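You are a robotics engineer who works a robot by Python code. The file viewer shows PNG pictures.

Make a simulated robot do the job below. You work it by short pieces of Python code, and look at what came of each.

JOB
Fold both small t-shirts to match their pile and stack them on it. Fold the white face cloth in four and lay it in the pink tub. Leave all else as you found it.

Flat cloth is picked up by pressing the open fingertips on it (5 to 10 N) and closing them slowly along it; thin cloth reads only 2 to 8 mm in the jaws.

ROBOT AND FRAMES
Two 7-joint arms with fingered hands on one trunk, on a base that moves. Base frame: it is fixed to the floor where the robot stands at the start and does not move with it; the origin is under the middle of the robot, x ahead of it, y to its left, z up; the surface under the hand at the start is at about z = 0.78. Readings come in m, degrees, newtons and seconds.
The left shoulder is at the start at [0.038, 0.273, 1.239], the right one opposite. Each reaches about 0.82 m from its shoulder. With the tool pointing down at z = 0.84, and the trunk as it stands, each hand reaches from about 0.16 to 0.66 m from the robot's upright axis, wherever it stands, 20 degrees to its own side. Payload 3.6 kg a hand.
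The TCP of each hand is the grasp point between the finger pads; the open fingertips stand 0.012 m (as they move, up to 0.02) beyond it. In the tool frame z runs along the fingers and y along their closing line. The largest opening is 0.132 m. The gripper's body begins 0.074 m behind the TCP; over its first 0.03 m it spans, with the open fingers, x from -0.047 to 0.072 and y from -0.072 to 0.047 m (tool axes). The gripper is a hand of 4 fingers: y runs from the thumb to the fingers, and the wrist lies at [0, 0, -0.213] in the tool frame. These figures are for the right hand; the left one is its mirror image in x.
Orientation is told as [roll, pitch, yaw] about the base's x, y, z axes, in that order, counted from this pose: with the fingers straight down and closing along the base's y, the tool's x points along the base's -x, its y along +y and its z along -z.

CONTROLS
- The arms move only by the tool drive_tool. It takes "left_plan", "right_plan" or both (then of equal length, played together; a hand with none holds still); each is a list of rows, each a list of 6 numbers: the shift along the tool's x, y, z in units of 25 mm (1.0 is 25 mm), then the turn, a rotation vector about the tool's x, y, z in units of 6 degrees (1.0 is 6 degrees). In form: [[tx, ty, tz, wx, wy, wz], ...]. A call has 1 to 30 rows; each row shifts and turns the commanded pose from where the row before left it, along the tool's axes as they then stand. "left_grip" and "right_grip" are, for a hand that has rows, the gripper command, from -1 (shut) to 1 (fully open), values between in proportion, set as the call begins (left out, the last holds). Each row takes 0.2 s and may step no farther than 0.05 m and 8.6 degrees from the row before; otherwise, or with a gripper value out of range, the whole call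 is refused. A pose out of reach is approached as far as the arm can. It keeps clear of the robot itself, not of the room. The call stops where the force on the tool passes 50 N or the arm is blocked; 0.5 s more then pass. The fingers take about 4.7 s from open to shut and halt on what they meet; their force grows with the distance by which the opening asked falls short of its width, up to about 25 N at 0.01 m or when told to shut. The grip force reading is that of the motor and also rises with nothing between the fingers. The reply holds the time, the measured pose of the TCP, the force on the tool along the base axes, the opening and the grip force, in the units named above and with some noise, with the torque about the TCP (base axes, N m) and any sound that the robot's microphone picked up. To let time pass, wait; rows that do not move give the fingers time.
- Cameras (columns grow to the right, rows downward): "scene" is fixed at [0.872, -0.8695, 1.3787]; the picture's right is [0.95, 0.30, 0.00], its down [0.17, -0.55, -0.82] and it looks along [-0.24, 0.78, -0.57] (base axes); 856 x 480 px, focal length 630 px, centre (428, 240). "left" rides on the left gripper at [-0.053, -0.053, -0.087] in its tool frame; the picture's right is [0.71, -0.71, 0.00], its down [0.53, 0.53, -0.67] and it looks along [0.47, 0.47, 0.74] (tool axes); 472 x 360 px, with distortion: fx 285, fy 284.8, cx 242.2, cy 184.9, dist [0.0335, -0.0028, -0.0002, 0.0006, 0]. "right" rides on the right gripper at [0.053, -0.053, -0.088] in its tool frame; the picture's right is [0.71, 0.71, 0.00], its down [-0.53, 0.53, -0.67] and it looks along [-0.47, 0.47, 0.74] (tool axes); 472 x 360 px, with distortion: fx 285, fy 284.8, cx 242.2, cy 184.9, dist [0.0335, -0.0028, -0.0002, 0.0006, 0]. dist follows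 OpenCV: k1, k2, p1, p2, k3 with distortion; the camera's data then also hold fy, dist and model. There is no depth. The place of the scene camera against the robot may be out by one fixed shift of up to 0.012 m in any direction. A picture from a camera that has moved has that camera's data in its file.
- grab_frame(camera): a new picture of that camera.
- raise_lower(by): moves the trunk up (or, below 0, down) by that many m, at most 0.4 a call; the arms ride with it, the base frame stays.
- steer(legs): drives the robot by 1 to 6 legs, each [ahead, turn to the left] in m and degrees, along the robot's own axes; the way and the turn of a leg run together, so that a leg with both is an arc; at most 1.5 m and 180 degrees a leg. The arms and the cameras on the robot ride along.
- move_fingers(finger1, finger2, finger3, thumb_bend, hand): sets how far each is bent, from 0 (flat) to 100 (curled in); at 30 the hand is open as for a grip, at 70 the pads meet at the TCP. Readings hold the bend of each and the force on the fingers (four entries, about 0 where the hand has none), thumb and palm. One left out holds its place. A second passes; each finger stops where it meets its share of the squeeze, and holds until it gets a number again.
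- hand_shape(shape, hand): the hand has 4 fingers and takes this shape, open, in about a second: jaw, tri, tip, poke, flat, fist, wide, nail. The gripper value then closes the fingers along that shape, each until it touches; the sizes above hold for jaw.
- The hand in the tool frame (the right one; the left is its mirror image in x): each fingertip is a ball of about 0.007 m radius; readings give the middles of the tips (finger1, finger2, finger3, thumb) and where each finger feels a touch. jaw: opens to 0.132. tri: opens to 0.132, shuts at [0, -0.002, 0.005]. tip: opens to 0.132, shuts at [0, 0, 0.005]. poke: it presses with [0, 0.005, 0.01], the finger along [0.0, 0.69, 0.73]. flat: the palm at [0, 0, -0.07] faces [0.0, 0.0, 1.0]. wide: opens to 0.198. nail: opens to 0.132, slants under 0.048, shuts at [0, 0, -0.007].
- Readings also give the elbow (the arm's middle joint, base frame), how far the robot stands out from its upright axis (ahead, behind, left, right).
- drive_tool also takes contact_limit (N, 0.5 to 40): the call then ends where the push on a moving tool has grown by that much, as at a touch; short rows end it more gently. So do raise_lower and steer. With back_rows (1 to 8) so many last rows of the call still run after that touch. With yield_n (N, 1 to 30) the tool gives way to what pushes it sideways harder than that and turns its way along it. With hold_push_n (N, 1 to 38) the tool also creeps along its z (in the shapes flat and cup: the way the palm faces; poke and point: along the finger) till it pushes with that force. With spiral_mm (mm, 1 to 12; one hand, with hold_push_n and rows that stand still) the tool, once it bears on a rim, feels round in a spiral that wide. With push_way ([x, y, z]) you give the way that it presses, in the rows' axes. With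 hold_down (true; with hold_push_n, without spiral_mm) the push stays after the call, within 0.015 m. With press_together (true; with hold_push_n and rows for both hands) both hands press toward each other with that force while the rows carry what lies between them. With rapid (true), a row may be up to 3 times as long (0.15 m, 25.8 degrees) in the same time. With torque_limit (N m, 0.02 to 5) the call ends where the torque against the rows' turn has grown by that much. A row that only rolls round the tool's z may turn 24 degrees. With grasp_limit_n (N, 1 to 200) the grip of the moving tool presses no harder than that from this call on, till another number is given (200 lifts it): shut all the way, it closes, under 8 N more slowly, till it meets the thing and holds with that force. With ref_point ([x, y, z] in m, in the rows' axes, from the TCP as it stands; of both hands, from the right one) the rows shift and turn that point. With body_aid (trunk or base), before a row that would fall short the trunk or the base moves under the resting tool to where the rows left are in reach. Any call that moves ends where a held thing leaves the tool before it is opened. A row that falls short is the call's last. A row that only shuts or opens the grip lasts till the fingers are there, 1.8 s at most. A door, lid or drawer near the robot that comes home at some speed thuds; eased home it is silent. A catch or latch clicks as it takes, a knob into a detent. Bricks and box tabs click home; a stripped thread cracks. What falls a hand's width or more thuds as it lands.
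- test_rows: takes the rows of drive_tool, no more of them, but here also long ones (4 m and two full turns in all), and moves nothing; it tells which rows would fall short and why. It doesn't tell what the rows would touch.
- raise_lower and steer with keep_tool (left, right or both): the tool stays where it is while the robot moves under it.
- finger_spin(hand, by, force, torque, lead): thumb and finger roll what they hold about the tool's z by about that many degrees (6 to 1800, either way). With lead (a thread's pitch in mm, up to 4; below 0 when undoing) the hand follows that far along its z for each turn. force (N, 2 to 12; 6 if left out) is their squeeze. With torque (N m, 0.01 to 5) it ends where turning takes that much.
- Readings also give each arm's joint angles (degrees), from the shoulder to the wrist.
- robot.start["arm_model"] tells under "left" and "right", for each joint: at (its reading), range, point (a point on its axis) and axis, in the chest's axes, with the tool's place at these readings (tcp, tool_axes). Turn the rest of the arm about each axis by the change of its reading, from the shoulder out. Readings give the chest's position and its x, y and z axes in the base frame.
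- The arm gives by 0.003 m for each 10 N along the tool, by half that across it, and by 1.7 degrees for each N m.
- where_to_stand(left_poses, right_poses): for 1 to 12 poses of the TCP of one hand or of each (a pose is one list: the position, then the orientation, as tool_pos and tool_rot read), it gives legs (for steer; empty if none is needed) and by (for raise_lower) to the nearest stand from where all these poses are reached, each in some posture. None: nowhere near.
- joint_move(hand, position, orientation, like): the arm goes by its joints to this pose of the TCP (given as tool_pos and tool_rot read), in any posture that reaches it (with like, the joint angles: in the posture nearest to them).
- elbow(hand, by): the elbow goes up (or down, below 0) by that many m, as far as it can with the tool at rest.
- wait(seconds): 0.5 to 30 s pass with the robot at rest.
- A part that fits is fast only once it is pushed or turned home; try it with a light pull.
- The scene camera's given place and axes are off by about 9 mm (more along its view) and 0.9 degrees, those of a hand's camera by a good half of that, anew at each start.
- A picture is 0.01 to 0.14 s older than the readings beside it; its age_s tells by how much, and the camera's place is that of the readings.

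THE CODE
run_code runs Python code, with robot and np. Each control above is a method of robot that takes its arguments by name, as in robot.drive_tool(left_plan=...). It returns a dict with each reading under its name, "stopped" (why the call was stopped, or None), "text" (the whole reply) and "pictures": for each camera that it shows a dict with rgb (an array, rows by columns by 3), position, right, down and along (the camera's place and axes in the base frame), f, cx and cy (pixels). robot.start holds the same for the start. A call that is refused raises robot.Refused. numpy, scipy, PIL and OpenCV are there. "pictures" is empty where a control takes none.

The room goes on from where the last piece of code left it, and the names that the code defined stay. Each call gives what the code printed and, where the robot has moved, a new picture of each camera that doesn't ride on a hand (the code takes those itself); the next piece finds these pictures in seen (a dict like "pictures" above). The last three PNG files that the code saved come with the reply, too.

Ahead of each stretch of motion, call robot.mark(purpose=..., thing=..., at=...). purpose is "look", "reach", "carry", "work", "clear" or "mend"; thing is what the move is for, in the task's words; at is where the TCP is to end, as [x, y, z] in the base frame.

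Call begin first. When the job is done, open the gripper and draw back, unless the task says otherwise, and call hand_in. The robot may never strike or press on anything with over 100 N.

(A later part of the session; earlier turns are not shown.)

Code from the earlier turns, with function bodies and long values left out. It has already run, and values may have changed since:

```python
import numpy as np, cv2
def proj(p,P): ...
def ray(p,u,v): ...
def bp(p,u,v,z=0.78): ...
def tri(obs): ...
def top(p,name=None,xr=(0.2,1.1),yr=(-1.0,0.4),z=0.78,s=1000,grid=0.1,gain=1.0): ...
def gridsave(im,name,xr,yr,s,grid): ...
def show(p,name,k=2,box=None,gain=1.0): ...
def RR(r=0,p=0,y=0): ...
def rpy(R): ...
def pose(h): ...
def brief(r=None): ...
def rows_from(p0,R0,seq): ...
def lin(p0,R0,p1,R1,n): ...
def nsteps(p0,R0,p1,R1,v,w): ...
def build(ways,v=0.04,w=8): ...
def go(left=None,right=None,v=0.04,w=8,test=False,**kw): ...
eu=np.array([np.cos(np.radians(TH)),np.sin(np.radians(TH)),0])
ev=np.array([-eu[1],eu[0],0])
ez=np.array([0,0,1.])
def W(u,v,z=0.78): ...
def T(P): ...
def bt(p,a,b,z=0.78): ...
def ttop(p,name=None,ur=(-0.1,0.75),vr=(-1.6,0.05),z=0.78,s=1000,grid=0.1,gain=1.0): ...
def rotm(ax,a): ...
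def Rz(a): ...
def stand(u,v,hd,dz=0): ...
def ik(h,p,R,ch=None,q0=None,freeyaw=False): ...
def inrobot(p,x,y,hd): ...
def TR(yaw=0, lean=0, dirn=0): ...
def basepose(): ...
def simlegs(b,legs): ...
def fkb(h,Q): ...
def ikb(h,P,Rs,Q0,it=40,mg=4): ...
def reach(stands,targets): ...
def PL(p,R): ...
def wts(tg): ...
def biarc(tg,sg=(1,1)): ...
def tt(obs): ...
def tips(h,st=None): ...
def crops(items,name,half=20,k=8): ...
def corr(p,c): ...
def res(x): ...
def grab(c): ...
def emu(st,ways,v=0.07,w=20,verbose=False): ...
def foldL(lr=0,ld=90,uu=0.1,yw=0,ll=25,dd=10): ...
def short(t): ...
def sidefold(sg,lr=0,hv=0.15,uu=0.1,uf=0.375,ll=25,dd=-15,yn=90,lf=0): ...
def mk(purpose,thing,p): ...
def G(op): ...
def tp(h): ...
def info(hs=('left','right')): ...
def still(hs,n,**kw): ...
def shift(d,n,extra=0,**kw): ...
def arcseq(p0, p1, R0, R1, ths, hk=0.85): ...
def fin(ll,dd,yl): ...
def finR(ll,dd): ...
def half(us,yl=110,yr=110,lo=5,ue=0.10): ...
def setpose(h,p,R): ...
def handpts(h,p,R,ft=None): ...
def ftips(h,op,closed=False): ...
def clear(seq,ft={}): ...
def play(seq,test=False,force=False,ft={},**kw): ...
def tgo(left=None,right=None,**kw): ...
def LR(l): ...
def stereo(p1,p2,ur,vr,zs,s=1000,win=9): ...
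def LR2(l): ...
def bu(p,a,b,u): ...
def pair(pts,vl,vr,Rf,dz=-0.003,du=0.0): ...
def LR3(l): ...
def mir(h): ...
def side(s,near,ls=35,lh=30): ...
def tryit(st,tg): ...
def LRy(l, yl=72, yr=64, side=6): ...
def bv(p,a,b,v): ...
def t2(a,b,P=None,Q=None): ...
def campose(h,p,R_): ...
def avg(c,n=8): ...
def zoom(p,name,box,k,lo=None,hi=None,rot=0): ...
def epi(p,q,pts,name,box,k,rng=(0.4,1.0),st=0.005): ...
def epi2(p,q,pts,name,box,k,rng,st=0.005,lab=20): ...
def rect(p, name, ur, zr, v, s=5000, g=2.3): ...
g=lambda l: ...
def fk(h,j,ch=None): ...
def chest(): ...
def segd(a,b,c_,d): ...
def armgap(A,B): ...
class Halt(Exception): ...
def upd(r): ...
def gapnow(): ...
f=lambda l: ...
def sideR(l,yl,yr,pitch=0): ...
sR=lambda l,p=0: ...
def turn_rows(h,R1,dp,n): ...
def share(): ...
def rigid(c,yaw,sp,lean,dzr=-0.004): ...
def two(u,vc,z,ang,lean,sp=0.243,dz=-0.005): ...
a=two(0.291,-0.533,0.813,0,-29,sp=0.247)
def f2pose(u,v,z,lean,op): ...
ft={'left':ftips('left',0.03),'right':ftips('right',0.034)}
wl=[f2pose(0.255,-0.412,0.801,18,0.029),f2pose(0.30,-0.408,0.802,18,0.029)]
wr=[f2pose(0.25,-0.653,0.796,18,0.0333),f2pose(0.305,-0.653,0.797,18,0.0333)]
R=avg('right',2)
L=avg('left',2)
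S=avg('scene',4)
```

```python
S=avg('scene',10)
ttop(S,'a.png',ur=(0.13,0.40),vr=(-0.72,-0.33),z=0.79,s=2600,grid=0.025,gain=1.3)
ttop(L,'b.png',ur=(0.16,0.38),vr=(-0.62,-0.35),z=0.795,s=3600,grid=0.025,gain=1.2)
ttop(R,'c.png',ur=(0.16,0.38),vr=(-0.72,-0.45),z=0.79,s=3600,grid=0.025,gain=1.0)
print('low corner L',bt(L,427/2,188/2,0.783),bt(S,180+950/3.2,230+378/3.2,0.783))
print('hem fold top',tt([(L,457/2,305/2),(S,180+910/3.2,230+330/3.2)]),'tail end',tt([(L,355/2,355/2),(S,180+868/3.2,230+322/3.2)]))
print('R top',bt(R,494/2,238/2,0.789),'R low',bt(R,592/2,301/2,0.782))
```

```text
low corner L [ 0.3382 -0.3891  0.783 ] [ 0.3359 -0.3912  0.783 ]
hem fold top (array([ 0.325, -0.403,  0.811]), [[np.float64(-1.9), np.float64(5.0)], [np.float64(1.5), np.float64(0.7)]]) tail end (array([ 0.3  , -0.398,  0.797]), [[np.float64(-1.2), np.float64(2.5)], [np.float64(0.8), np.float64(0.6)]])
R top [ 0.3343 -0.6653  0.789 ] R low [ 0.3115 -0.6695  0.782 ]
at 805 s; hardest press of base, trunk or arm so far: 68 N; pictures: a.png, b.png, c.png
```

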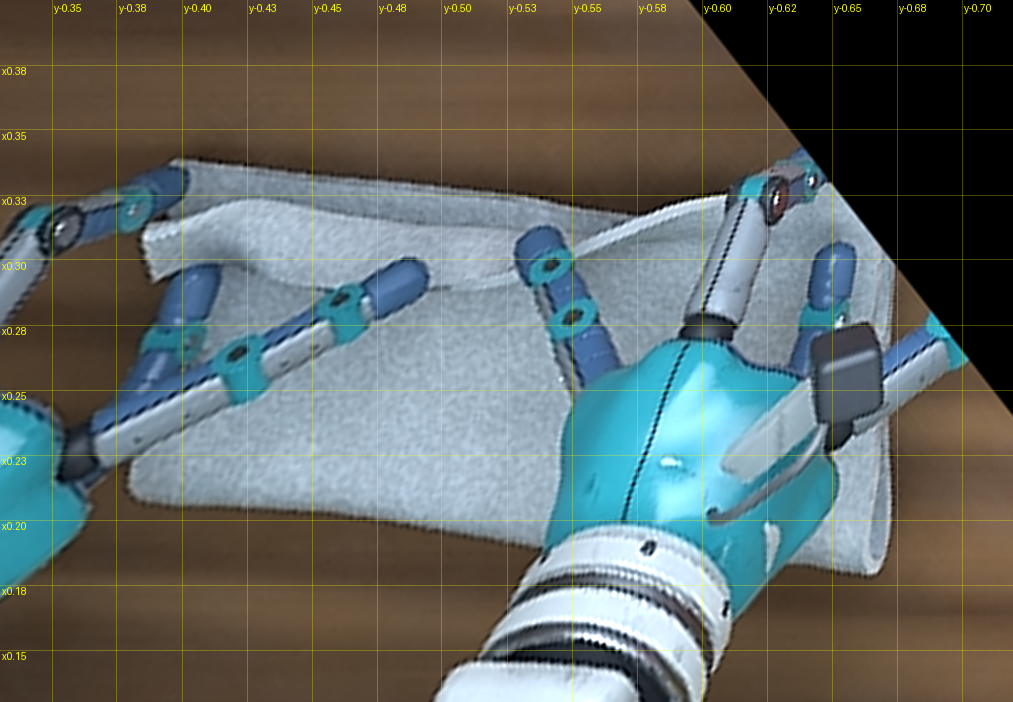

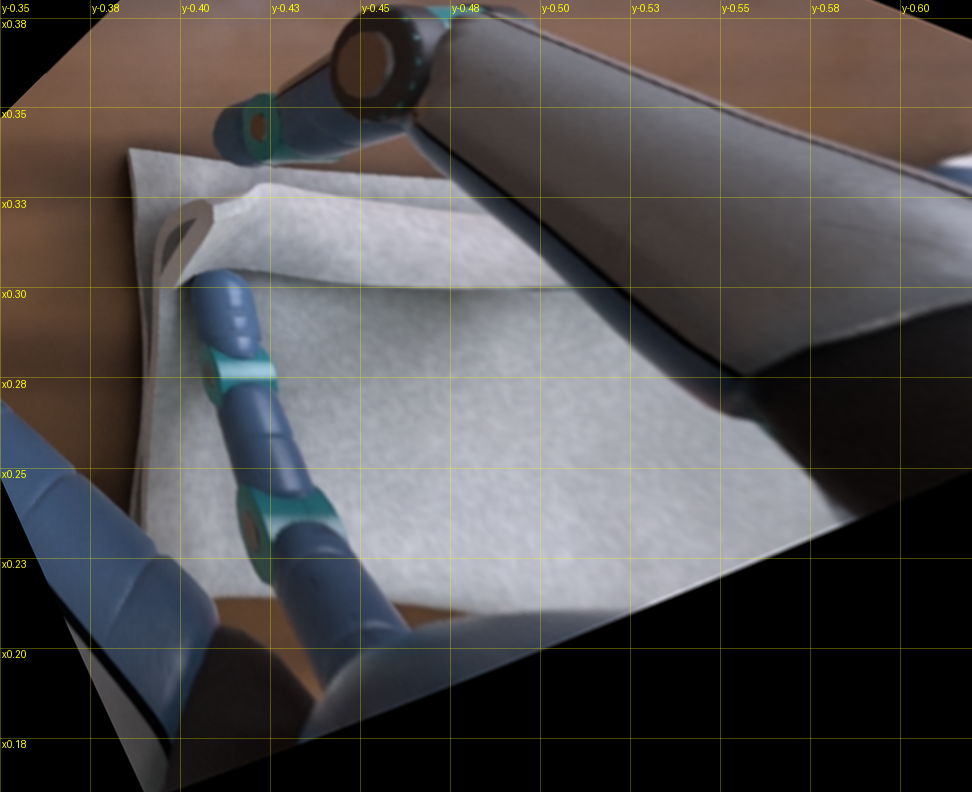

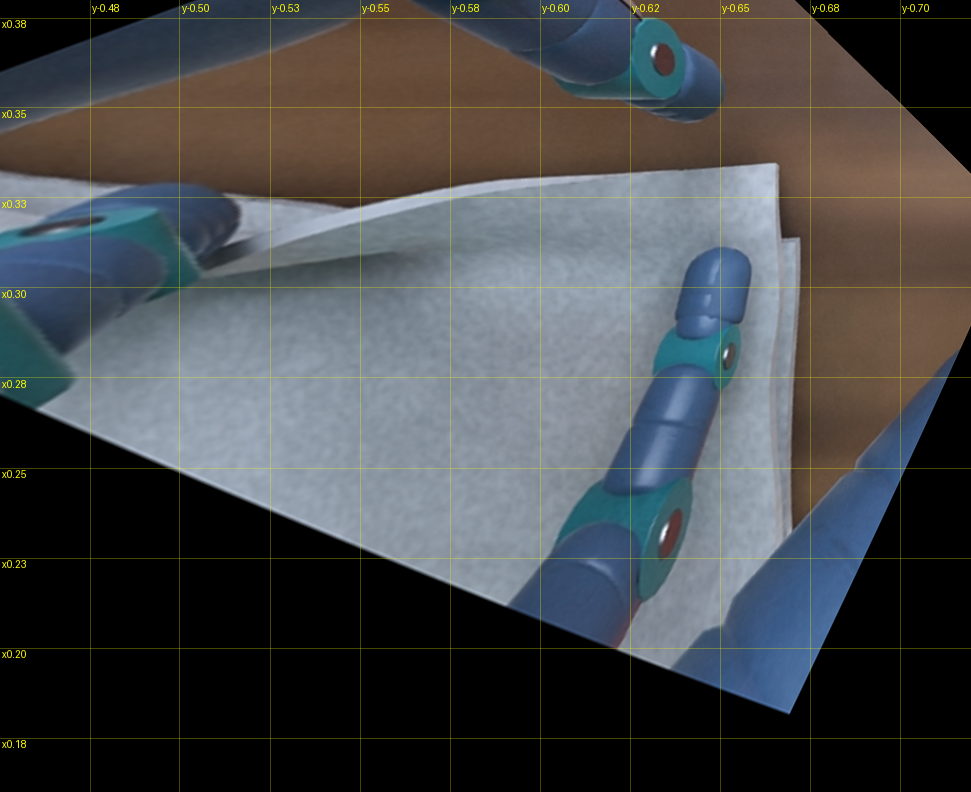

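```python
def f2p(u,v,z,yaw,lean,op):
    R_=TR(yaw,lean,yaw-90)
    return W(u,v,z)-R_@np.array([0,op/2+0.007,0.005]),R_
ft={'left':ftips('left',0.04),'right':ftips('right',0.034)}
wl=[f2p(0.282,-0.425,0.803,104,20,0.04),f2p(0.275,-0.47,0.803,118,22,0.04),f2p(0.277,-0.505,0.801,122,22,0.04)]
wr=[f2p(0.30,-0.653,0.799,104,16,0.0333),f2p(0.296,-0.653,0.798,118,14,0.0333),f2p(0.294,-0.653,0.796,120,14,0.0333)]
sw=[f2p(0.304,-0.497,0.8005,122,22,0.04),f2p(0.317,-0.455,0.801,122,22,0.04)]
seq=build({'left':wl+sw,'right':wr+[wr[-1]]*2},0.015,6);print(clear(seq,ft).round(3))
print(robot.test_rows(**{h+'_plan':rows_from(*pose(h),seq[h]) for h in seq})['text'].split('\n')[0])
```

```text
[0.003 0.793 0.788 0.308 0.294]
every row is in reach
at 805 s; hardest press of base, trunk or arm so far: 68 N; pictures: scene
```

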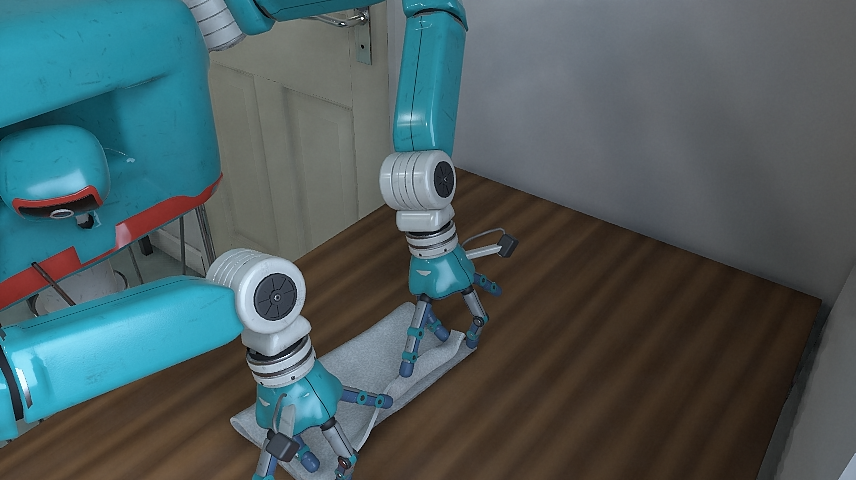

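```python
wl=[f2p(0.284,-0.415,0.803,114,20,0.04),f2p(0.277,-0.46,0.803,126,22,0.04),f2p(0.279,-0.503,0.801,126,22,0.04)]
wr=[f2p(0.30,-0.653,0.799,114,16,0.0333),f2p(0.295,-0.653,0.797,122,14,0.0333),f2p(0.294,-0.653,0.796,122,14,0.0333)]
sw=[f2p(0.304,-0.497,0.8005,126,22,0.04),f2p(0.317,-0.455,0.801,126,22,0.04)]
seq=build({'left':wl+sw,'right':wr+[wr[-1]]*2},0.015,6);cl=clear(seq,ft);print(cl.round(3))
assert cl[0]>0.015
r=tgo(left=wl,right=wr,v=0.016,w=6,ft=ft,left_grip=G(0.04));info();print(gapnow())
L=avg('left',2);show(L,'c.png',2,gain=1.3);S=avg('scene',4);zoom(S,'a.png',(180,230,520,480),3.2)
```

```text
[0.001 0.793 0.788 0.307 0.293]
Traceback (most recent call last):
  File "code265", line 6, in <module>
    assert cl[0]>0.015
           ^^^^^^^^^^^
AssertionError
at 805 s; hardest press of base, trunk or arm so far: 68 N; pictures: none, as the robot has not moved
```

```python
def closest(a,b):
    (A,ra),(B,rb)=handpts('left',*a,ft['left']),handpts('right',*b,ft['right'])
    D=np.linalg.norm(A[:,None]-B[None],axis=2)-ra[:,None]-rb[None];i,j=np.unravel_index(D.argmin(),D.shape)
    return round(D.min(),3),i,j,T(A[i]).round(3),T(B[j]).round(3),ra[i],rb[j]
for a,b in zip(wl+sw,wr+[wr[-1]]*2): print(closest(a,b))
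```

```text
(np.float64(0.077), np.int64(26), np.int64(26), array([ 0.342, -0.492,  0.824]), array([ 0.28 , -0.559,  0.817]), np.float64(0.0075), np.float64(0.0075))
(np.float64(0.044), np.int64(39), np.int64(39), array([ 0.231, -0.493,  1.015]), array([ 0.27 , -0.669,  1.014]), np.float64(0.068), np.float64(0.068))
(np.float64(0.001), np.int64(39), np.int64(39), array([ 0.233, -0.536,  1.013]), array([ 0.269, -0.669,  1.013]), np.float64(0.068), np.float64(0.068))
(np.float64(0.003), np.int64(39), np.int64(39), array([ 0.258, -0.53 ,  1.013]), array([ 0.269, -0.669,  1.013]), np.float64(0.068), np.float64(0.068))
(np.float64(0.045), np.int64(39), np.int64(39), array([ 0.271, -0.488,  1.013]), array([ 0.269, -0.669,  1.013]), np.float64(0.068), np.float64(0.068))
at 805 s; hardest press of base, trunk or arm so far: 68 N; pictures: none, as the robot has not moved
```

```python
def f2q(u,v,z,yaw,lean,dirn,op):
    R_=TR(yaw,lean,dirn)
    return W(u,v,z)-R_@np.array([0,op/2+0.007,0.005]),R_
wl=[f2q(0.284,-0.415,0.803,108,20,4,0.04),f2q(0.277,-0.46,0.803,118,22,8,0.04),f2q(0.279,-0.503,0.801,118,22,8,0.04)]
wr=[f2q(0.30,-0.653,0.799,108,16,30,0.0333),f2q(0.295,-0.653,0.797,116,16,46,0.0333),f2q(0.294,-0.653,0.796,116,16,46,0.0333)]
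sw=[f2q(0.304,-0.497,0.8005,118,22,8,0.04),f2q(0.317,-0.455,0.801,120,22,14,0.04)]
seq=build({'left':wl+sw,'right':wr+[wr[-1]]*2},0.015,6);cl=clear(seq,ft);print(cl.round(3))
assert cl[0]>0.015
r=tgo(left=wl,right=wr,v=0.016,w=6,ft=ft,left_grip=G(0.04));info();print(gapnow())
L=avg('left',2);show(L,'c.png',2,gain=1.3);S=avg('scene',4);zoom(S,'a.png',(180,230,520,480),3.2)
R=avg('right',2);show(R,'b.png',2)
```

```text
[0.033 0.793 0.788 0.307 0.293]
clear hands 0.033 lowL 0.793 lowR 0.788 wall 0.307 back 0.293
left [ 0.2988 -0.4898  0.8154] F [0.5, 0.9, 0.1] gap 0.0387 gf 0.0 ff [0.1, 0.0, 0.0, 0.0, 0.1, 0.0] j [ 103   38 -116  107 -112   52  125]
right [ 0.3138 -0.6439  0.8063] F [-0.4, 0.5, -0.6] gap 0.0333 gf 0.0 ff [0.0, 0.1, 0.0, 0.0, 0.1, 0.0] j [  77   29  -78   90 -111   68   56]
0.173
at 808 s; hardest press of base, trunk or arm so far: 68 N; pictures: scene, c.png, a.png, b.png
```

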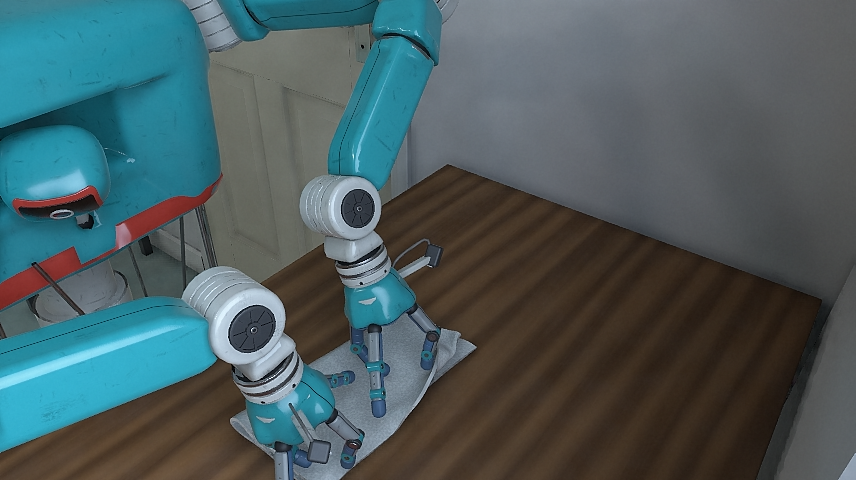

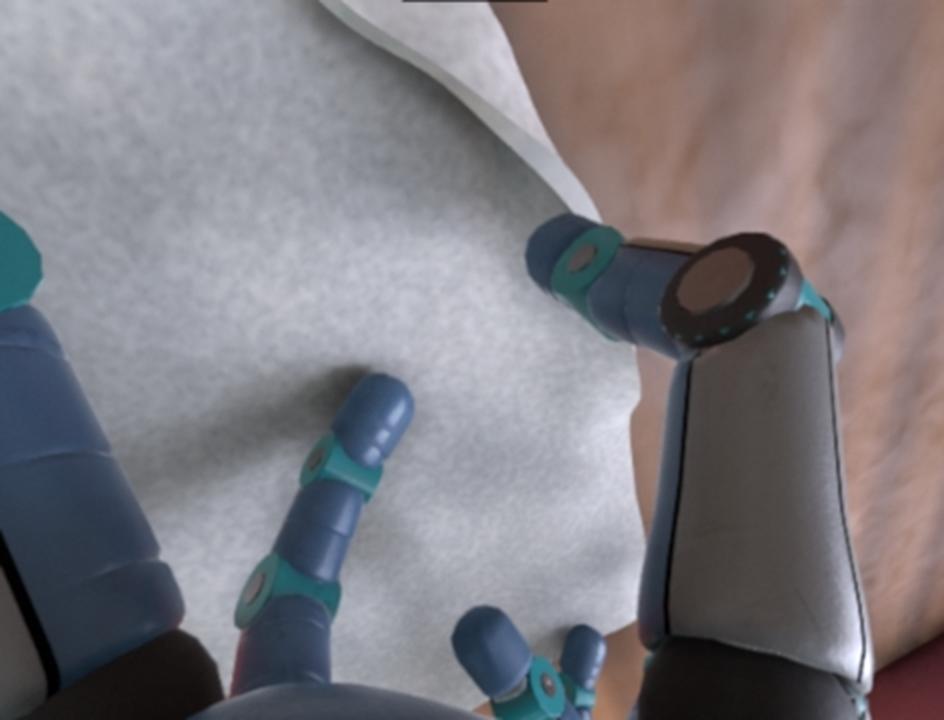

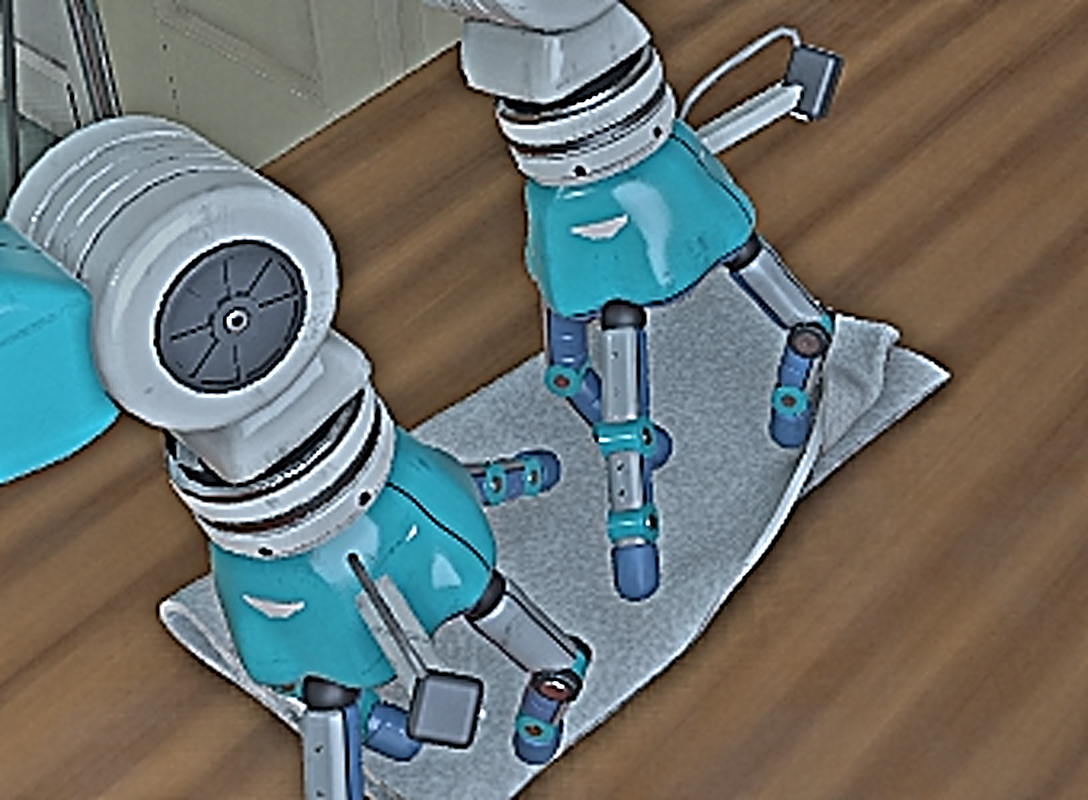

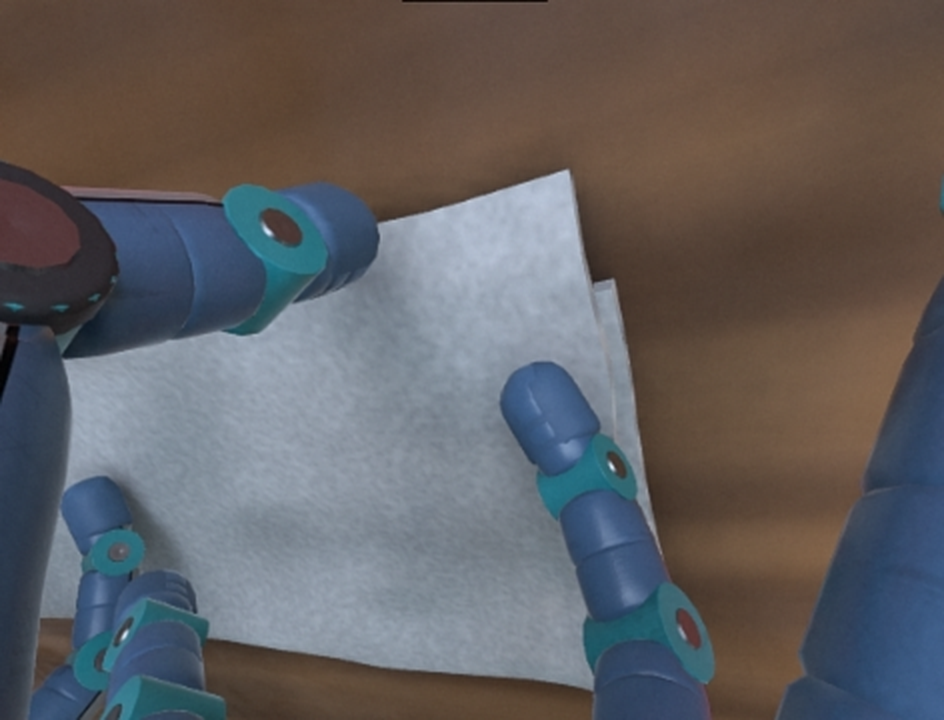

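```python
r=still(['right'],5,hold_push_n=3,hold_down=True);info(['right'])
sw=[f2q(0.311,-0.488,0.7995,118,22,8,0.04),f2q(0.32,-0.455,0.80,120,22,14,0.04),f2q(0.329,-0.42,0.801,120,22,18,0.04),f2q(0.342,-0.392,0.801,118,22,18,0.04)]
r=tgo(left=sw,v=0.01,w=6,ft=ft);info();print(gapnow())
L=avg('left',2);show(L,'c.png',2,gain=1.3);S=avg('scene',4);zoom(S,'a.png',(180,230,520,480),3.2)
R=avg('right',2);show(R,'b.png',2)
```

```text
right [ 0.3153 -0.6431  0.8018] F [-0.9, 0.7, 1.1] gap 0.0336 gf 0.1 ff [0.0, 0.0, 0.0, 0.1, 0.1, 0.1] j [  76   28  -78   89 -112   68   56]
clear hands 0.034 lowL 0.792 lowR 0.783 wall 0.289 back 0.280
left [ 0.362  -0.3801  0.8164] F [-0.1, 0.7, 0.1] gap 0.0387 gf 0.1 ff [0.0, 0.1, 0.0, 0.0, 0.1, 0.1] j [ 100   47 -119   95 -104   46  102]
right [ 0.3153 -0.6432  0.8001] F [-0.5, 1.2, 3.1] gap 0.0342 gf 0.0 ff [0.0, 0.0, 0.0, 0.0, 0.0, 0.0] j [  76   28  -78   88 -112   68   56]
0.272
at 813 s; hardest press of base, trunk or arm so far: 68 N; pictures: scene, c.png, a.png, b.png
```

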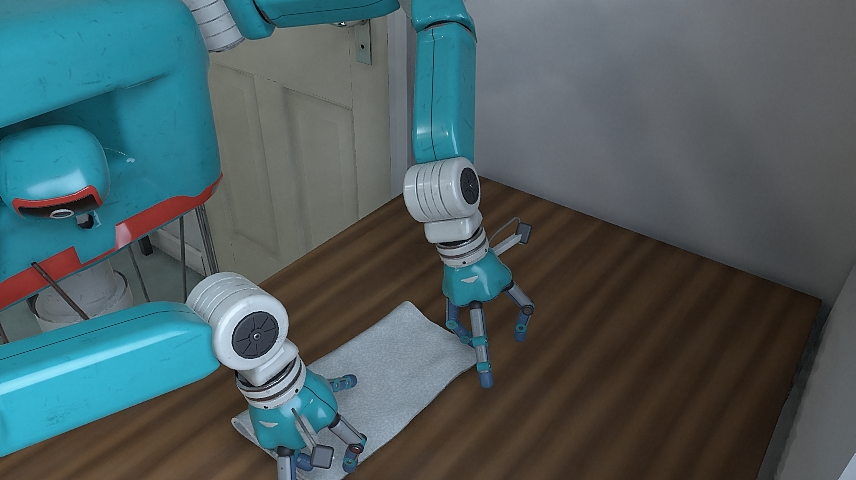

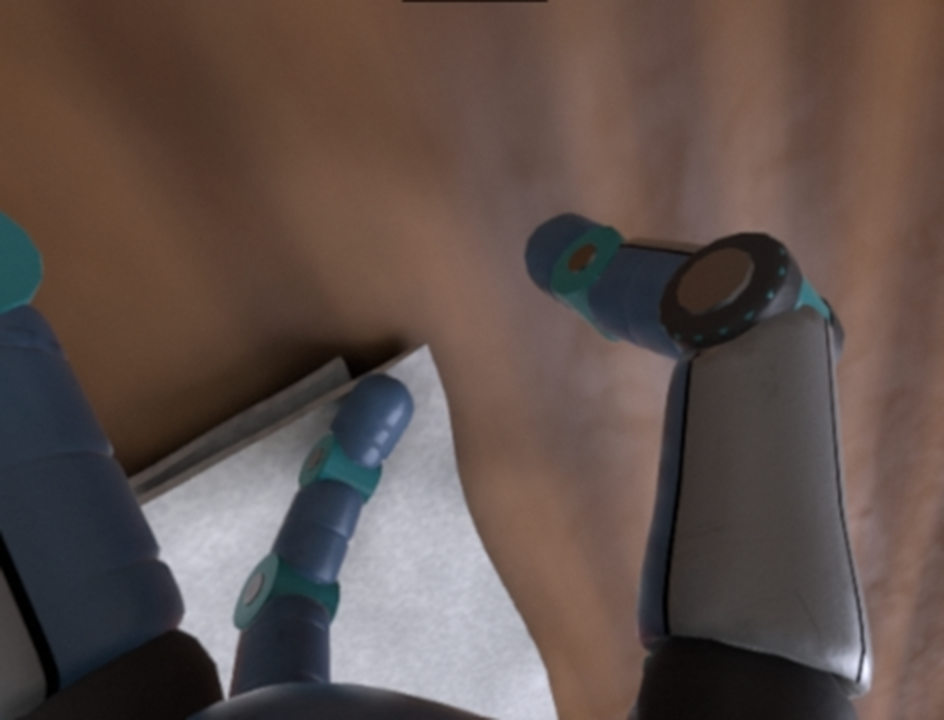

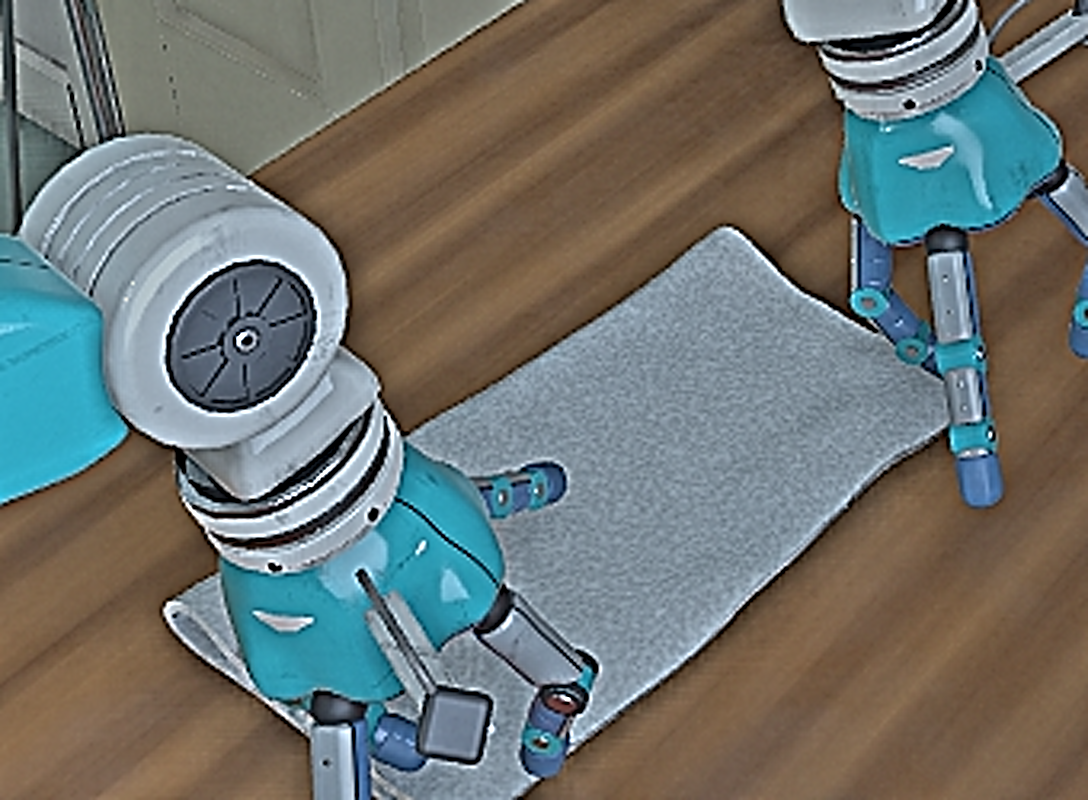

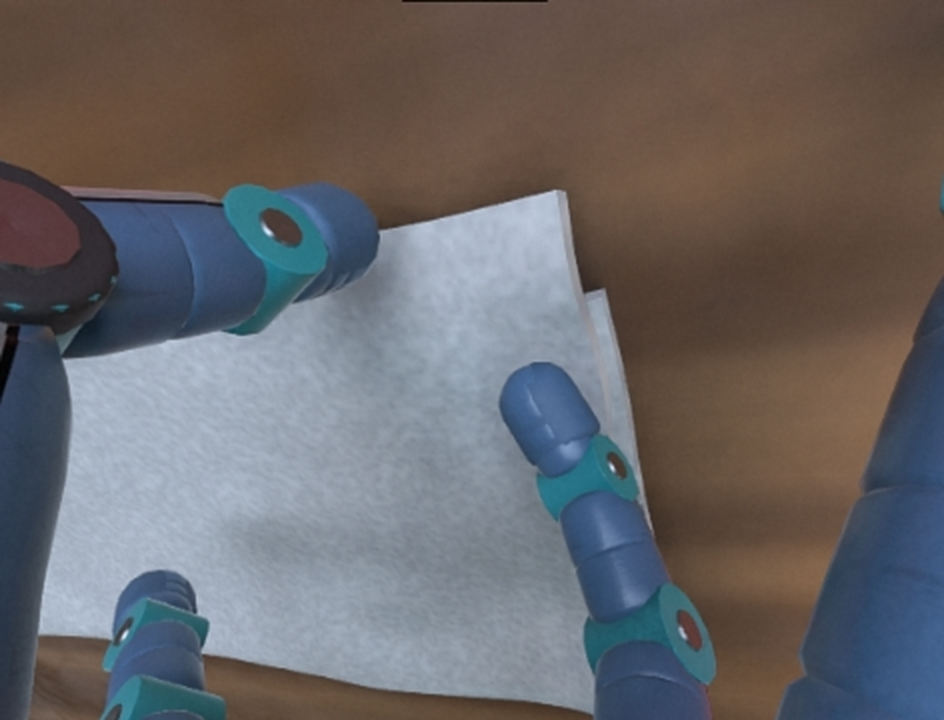

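```python
S=avg('scene',8);L=avg('left',3);R=avg('right',3)
ttop(S,'a.png',ur=(0.13,0.40),vr=(-0.72,-0.33),z=0.788,s=2600,grid=0.025,gain=1.3)
ttop(R,'c.png',ur=(0.16,0.38),vr=(-0.72,-0.45),z=0.787,s=3600,grid=0.025,gain=1.0)
print('L top',bt(L,429/2,345/2,0.79),bt(L,429/2,345/2,0.795),'L low',bt(L,342/2,357/2,0.781))
print('R top',bt(R,558/2,190/2,0.787),'R low',bt(R,605/2,290/2,0.781))
```

```text
L top [ 0.3582 -0.389   0.79  ] [ 0.358  -0.3862  0.795 ] L low [ 0.337  -0.3867  0.781 ]
R top [ 0.3343 -0.6643  0.787 ] R low [ 0.3133 -0.6669  0.781 ]
at 813 s; hardest press of base, trunk or arm so far: 68 N; pictures: a.png, c.png
```

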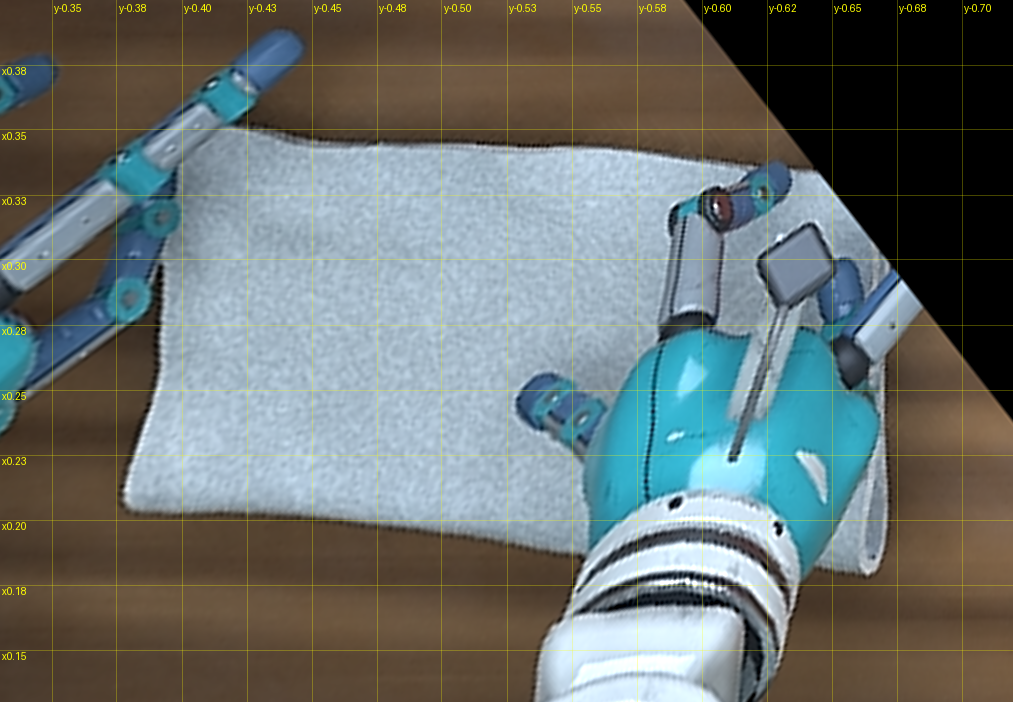

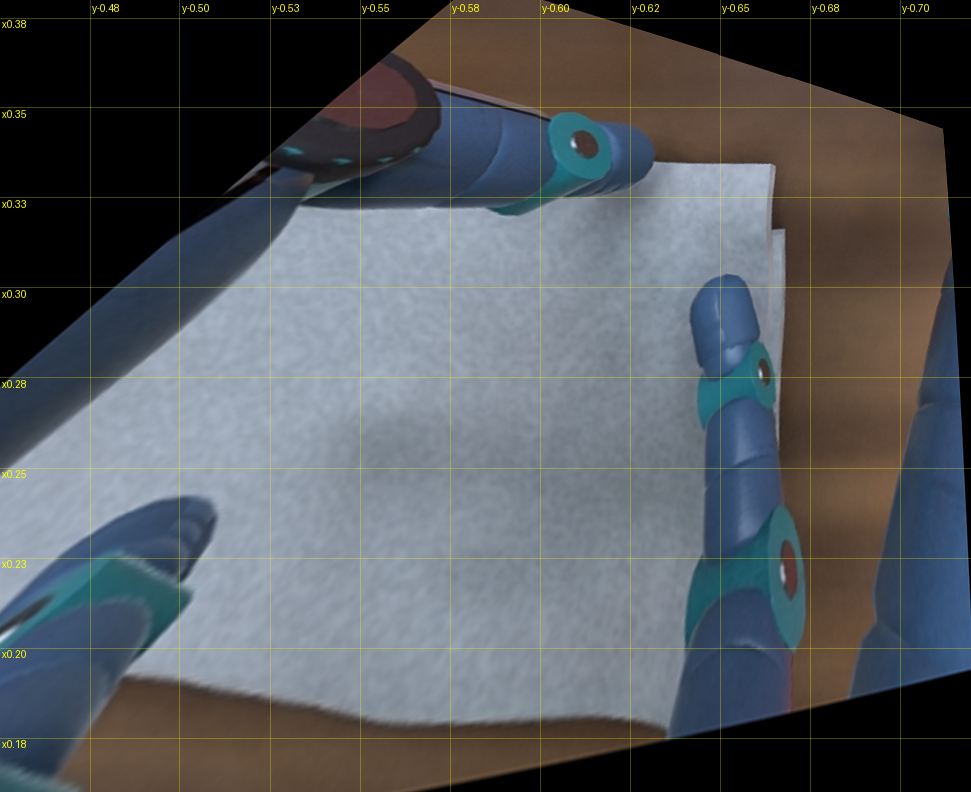

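```python
mk('mend','white face cloth',W(0.315,-0.408,0.797))
Rp=TR(85,2.5,175);ft={'left':ftips('left',0.026),'right':ftips('right',0.026)}
wl=[(W(0.345,-0.395,0.823),TR(102,10,10)),(W(0.329,-0.408,0.814),Rp),(W(0.3286,-0.408,0.803),Rp)]
wr=[(W(0.313,-0.643,0.814),TR(102,8,40)),(W(0.3116,-0.642,0.81),Rp),(W(0.3116,-0.642,0.798),Rp)]
r=tgo(left=wl,right=wr,v=0.012,w=6,ft=ft,left_grip=G(0.026),right_grip=G(0.026))
r=still(['left','right'],6,hold_push_n=5);info()
R=avg('right',2);L=avg('left',2);show(R,'b.png',2);show(L,'c.png',2,gain=1.3)
```

```text
clear hands 0.032 lowL 0.790 lowR 0.784 wall 0.289 back 0.270
left [ 0.3285 -0.4078  0.7987] F [-0.2, 1.1, 4.1] gap 0.0262 gf 0.0 ff [0.0, 0.0, 0.1, 0.0, 0.0, 0.0] j [  93   43 -109   80  -73   60   39]
right [ 0.3115 -0.6419  0.7939] F [-0.6, 0.4, 4.6] gap 0.0253 gf 0.1 ff [0.0, 0.1, 0.0, 0.0, 0.1, 0.0] j [ 79  17 -76  68 -98  82  73]
at 817 s; hardest press of base, trunk or arm so far: 68 N; pictures: scene, b.png, c.png
```

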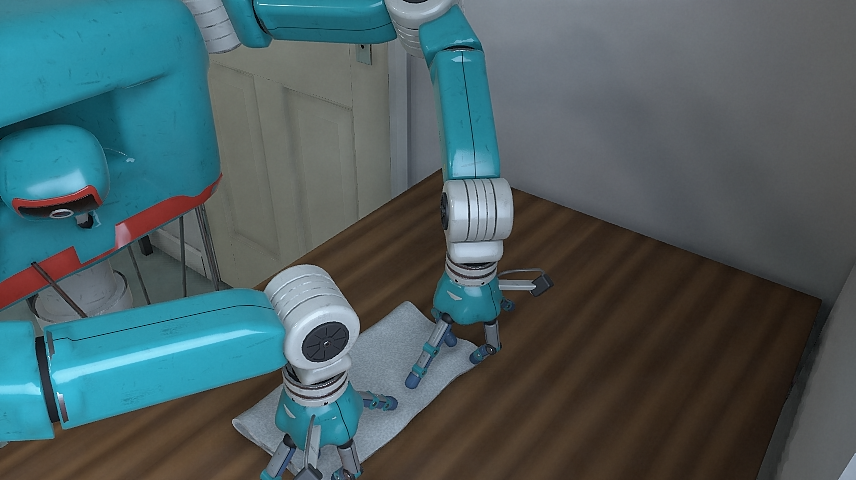

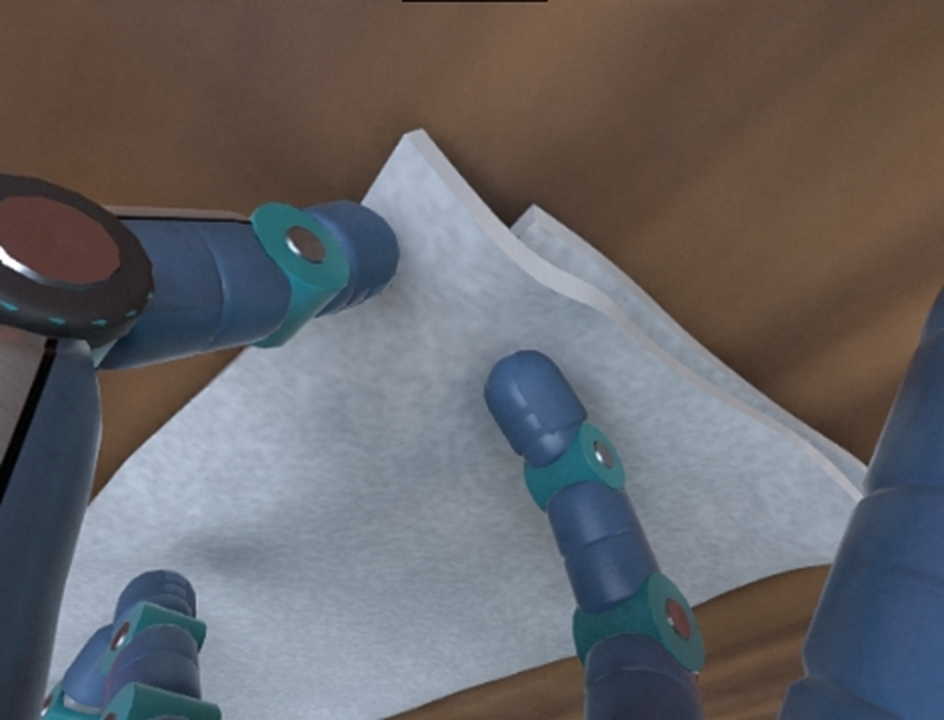

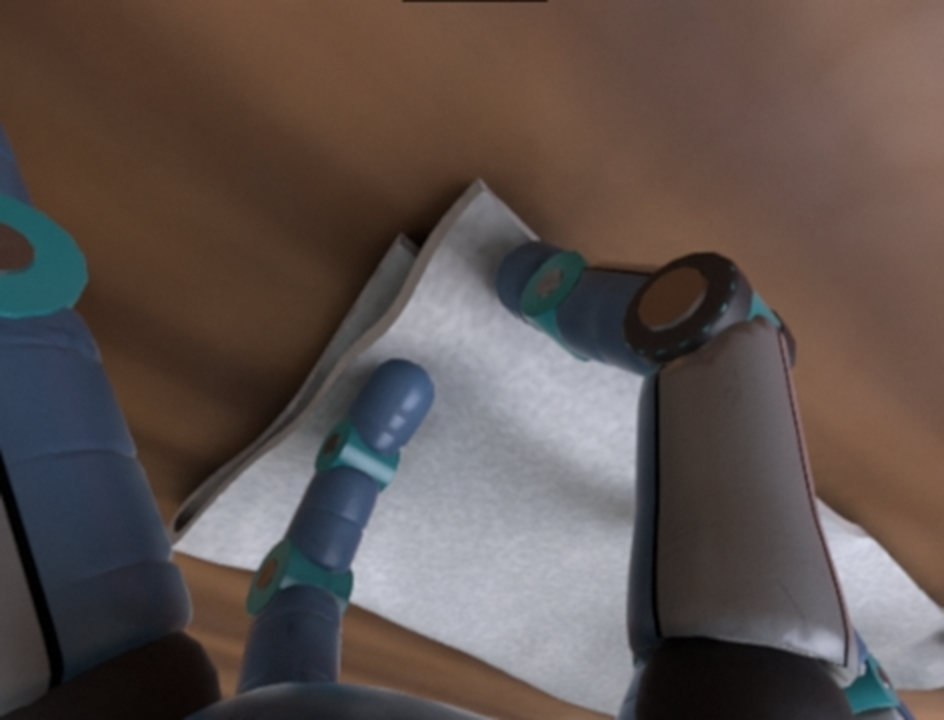

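```python
nb=-(np.cos(np.radians(-5))*eu+np.sin(np.radians(-5))*ev)
r=shift({'left':0.009*nb,'right':0.008*nb},5,extra=3,hold_push_n=5,left_grip=-1,right_grip=-1);info()
pL0,pR0=tp('left'),tp('right')
r=shift({'left':0.03*ez+0.006*nb,'right':0.032*ez+0.006*nb},4,extra=1);info()
R=avg('right',2);L=avg('left',2);show(R,'b.png',2);show(L,'c.png',2,gain=1.3);S=avg('scene',4);zoom(S,'a.png',(180,230,520,480),3.2)
```

```text
left [ 0.3202 -0.4072  0.7986] F [1.1, -0.7, 4.5] gap 0.0048 gf 24.8 ff [0.0, 0.0, 0.1, 0.0, 0.1, 0.0] j [  93   44 -110   83  -74   59   41]
right [ 0.3047 -0.6408  0.7937] F [1.2, 0.4, 4.2] gap 0.0038 gf 24.9 ff [0.1, 0.1, 0.1, 0.1, 0.0, 0.0] j [ 79  18 -76  70 -99  82  75]
left [ 0.3131 -0.4064  0.8263] F [-0.1, 0.0, 0.4] gap 0.0048 gf 24.8 ff [0.0, 0.1, 0.0, 0.0, 0.1, 0.0] j [  96   47 -109   87  -73   62   43]
right [ 0.2989 -0.6406  0.8245] F [0.3, 0.4, 0.0] gap 0.0042 gf 25.5 ff [0.0, 0.1, 0.0, 0.0, 0.0, 0.0] j [ 81  20 -75  74 -97  85  77]
at 824 s; hardest press of base, trunk or arm so far: 68 N; pictures: scene, b.png, c.png, a.png
```

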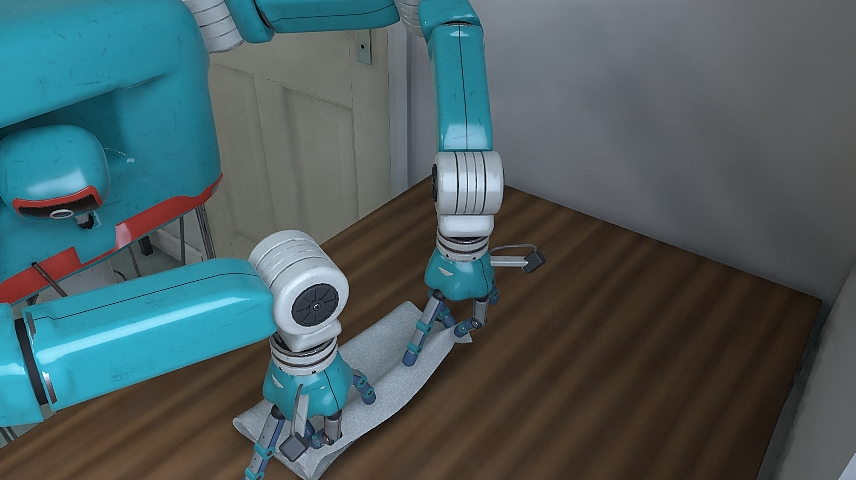

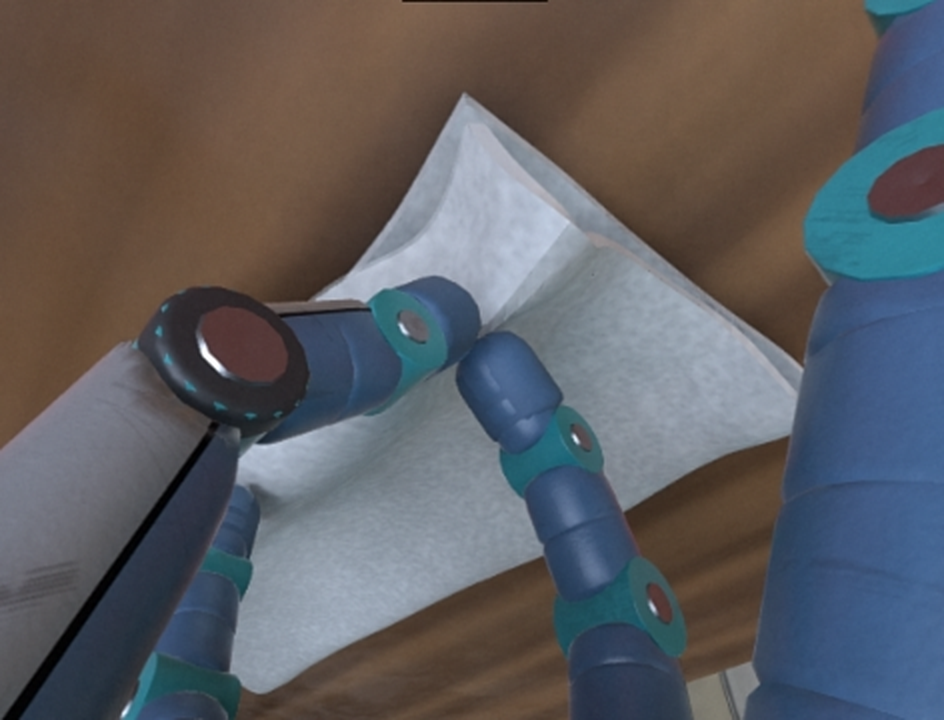

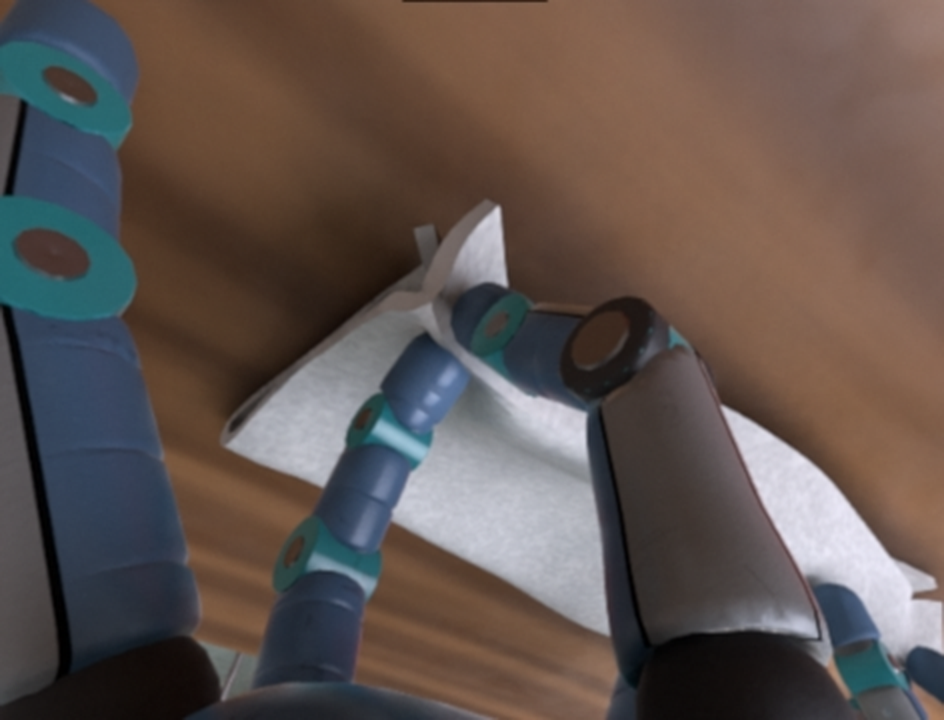

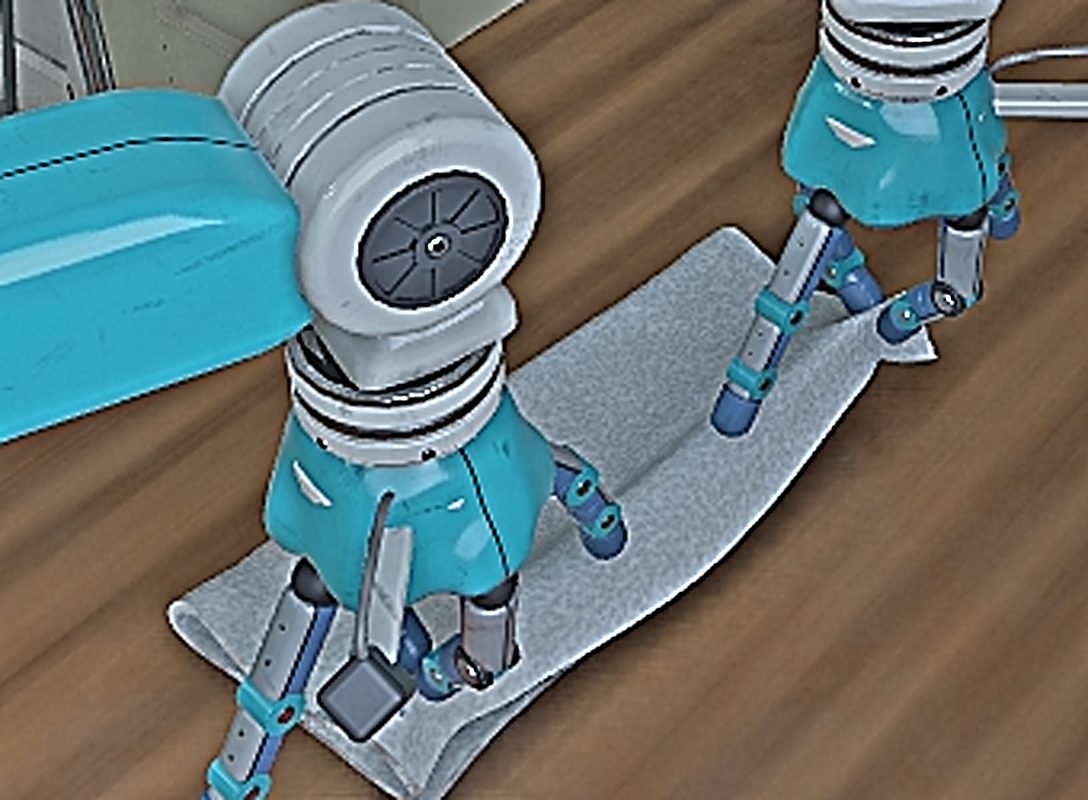

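```python
S=avg('scene',10);R=avg('right',4);L=avg('left',4)
zoom(S,'a.png',(225,380,385,480),6.5);zoom(R,'b.png',(150,30,330,220),5)
print('R low',bt(R,464/2,93/2,0.783));print('R top by z',[bt(R,475/2,125/2,z) for z in (0.787,0.80,0.815)])
print('ridge end by z',[bt(R,588/2,232/2,z) for z in (0.795,0.81,0.825)])
print('L low',bt(L,415/2,229/2,0.781),bt(L,432/2,225/2,0.784),bt(S,180+937/3.2,230+358/3.2,0.783))
print('L fold',bt(S,180+730/3.2,230+226/3.2,0.79),'R fold',bt(S,180+168/3.2,230+610/3.2,0.79))
```

```text
R low [ 0.3146 -0.664   0.783 ]
R top by z [array([ 0.3103, -0.662 ,  0.787 ]), array([ 0.3136, -0.6657,  0.8   ]), array([ 0.3173, -0.67  ,  0.815 ])]
ridge end by z [array([ 0.2819, -0.6626,  0.795 ]), array([ 0.2902, -0.6671,  0.81  ]), array([ 0.2985, -0.6716,  0.825 ])]
L low [ 0.3071 -0.3939  0.781 ] [ 0.3124 -0.3958  0.784 ] [ 0.3251 -0.3849  0.783 ]
L fold [ 0.2095 -0.3792  0.79  ] R fold [ 0.1845 -0.6664  0.79  ]
at 833 s; hardest press of base, trunk or arm so far: 68 N; pictures: a.png, b.png
```

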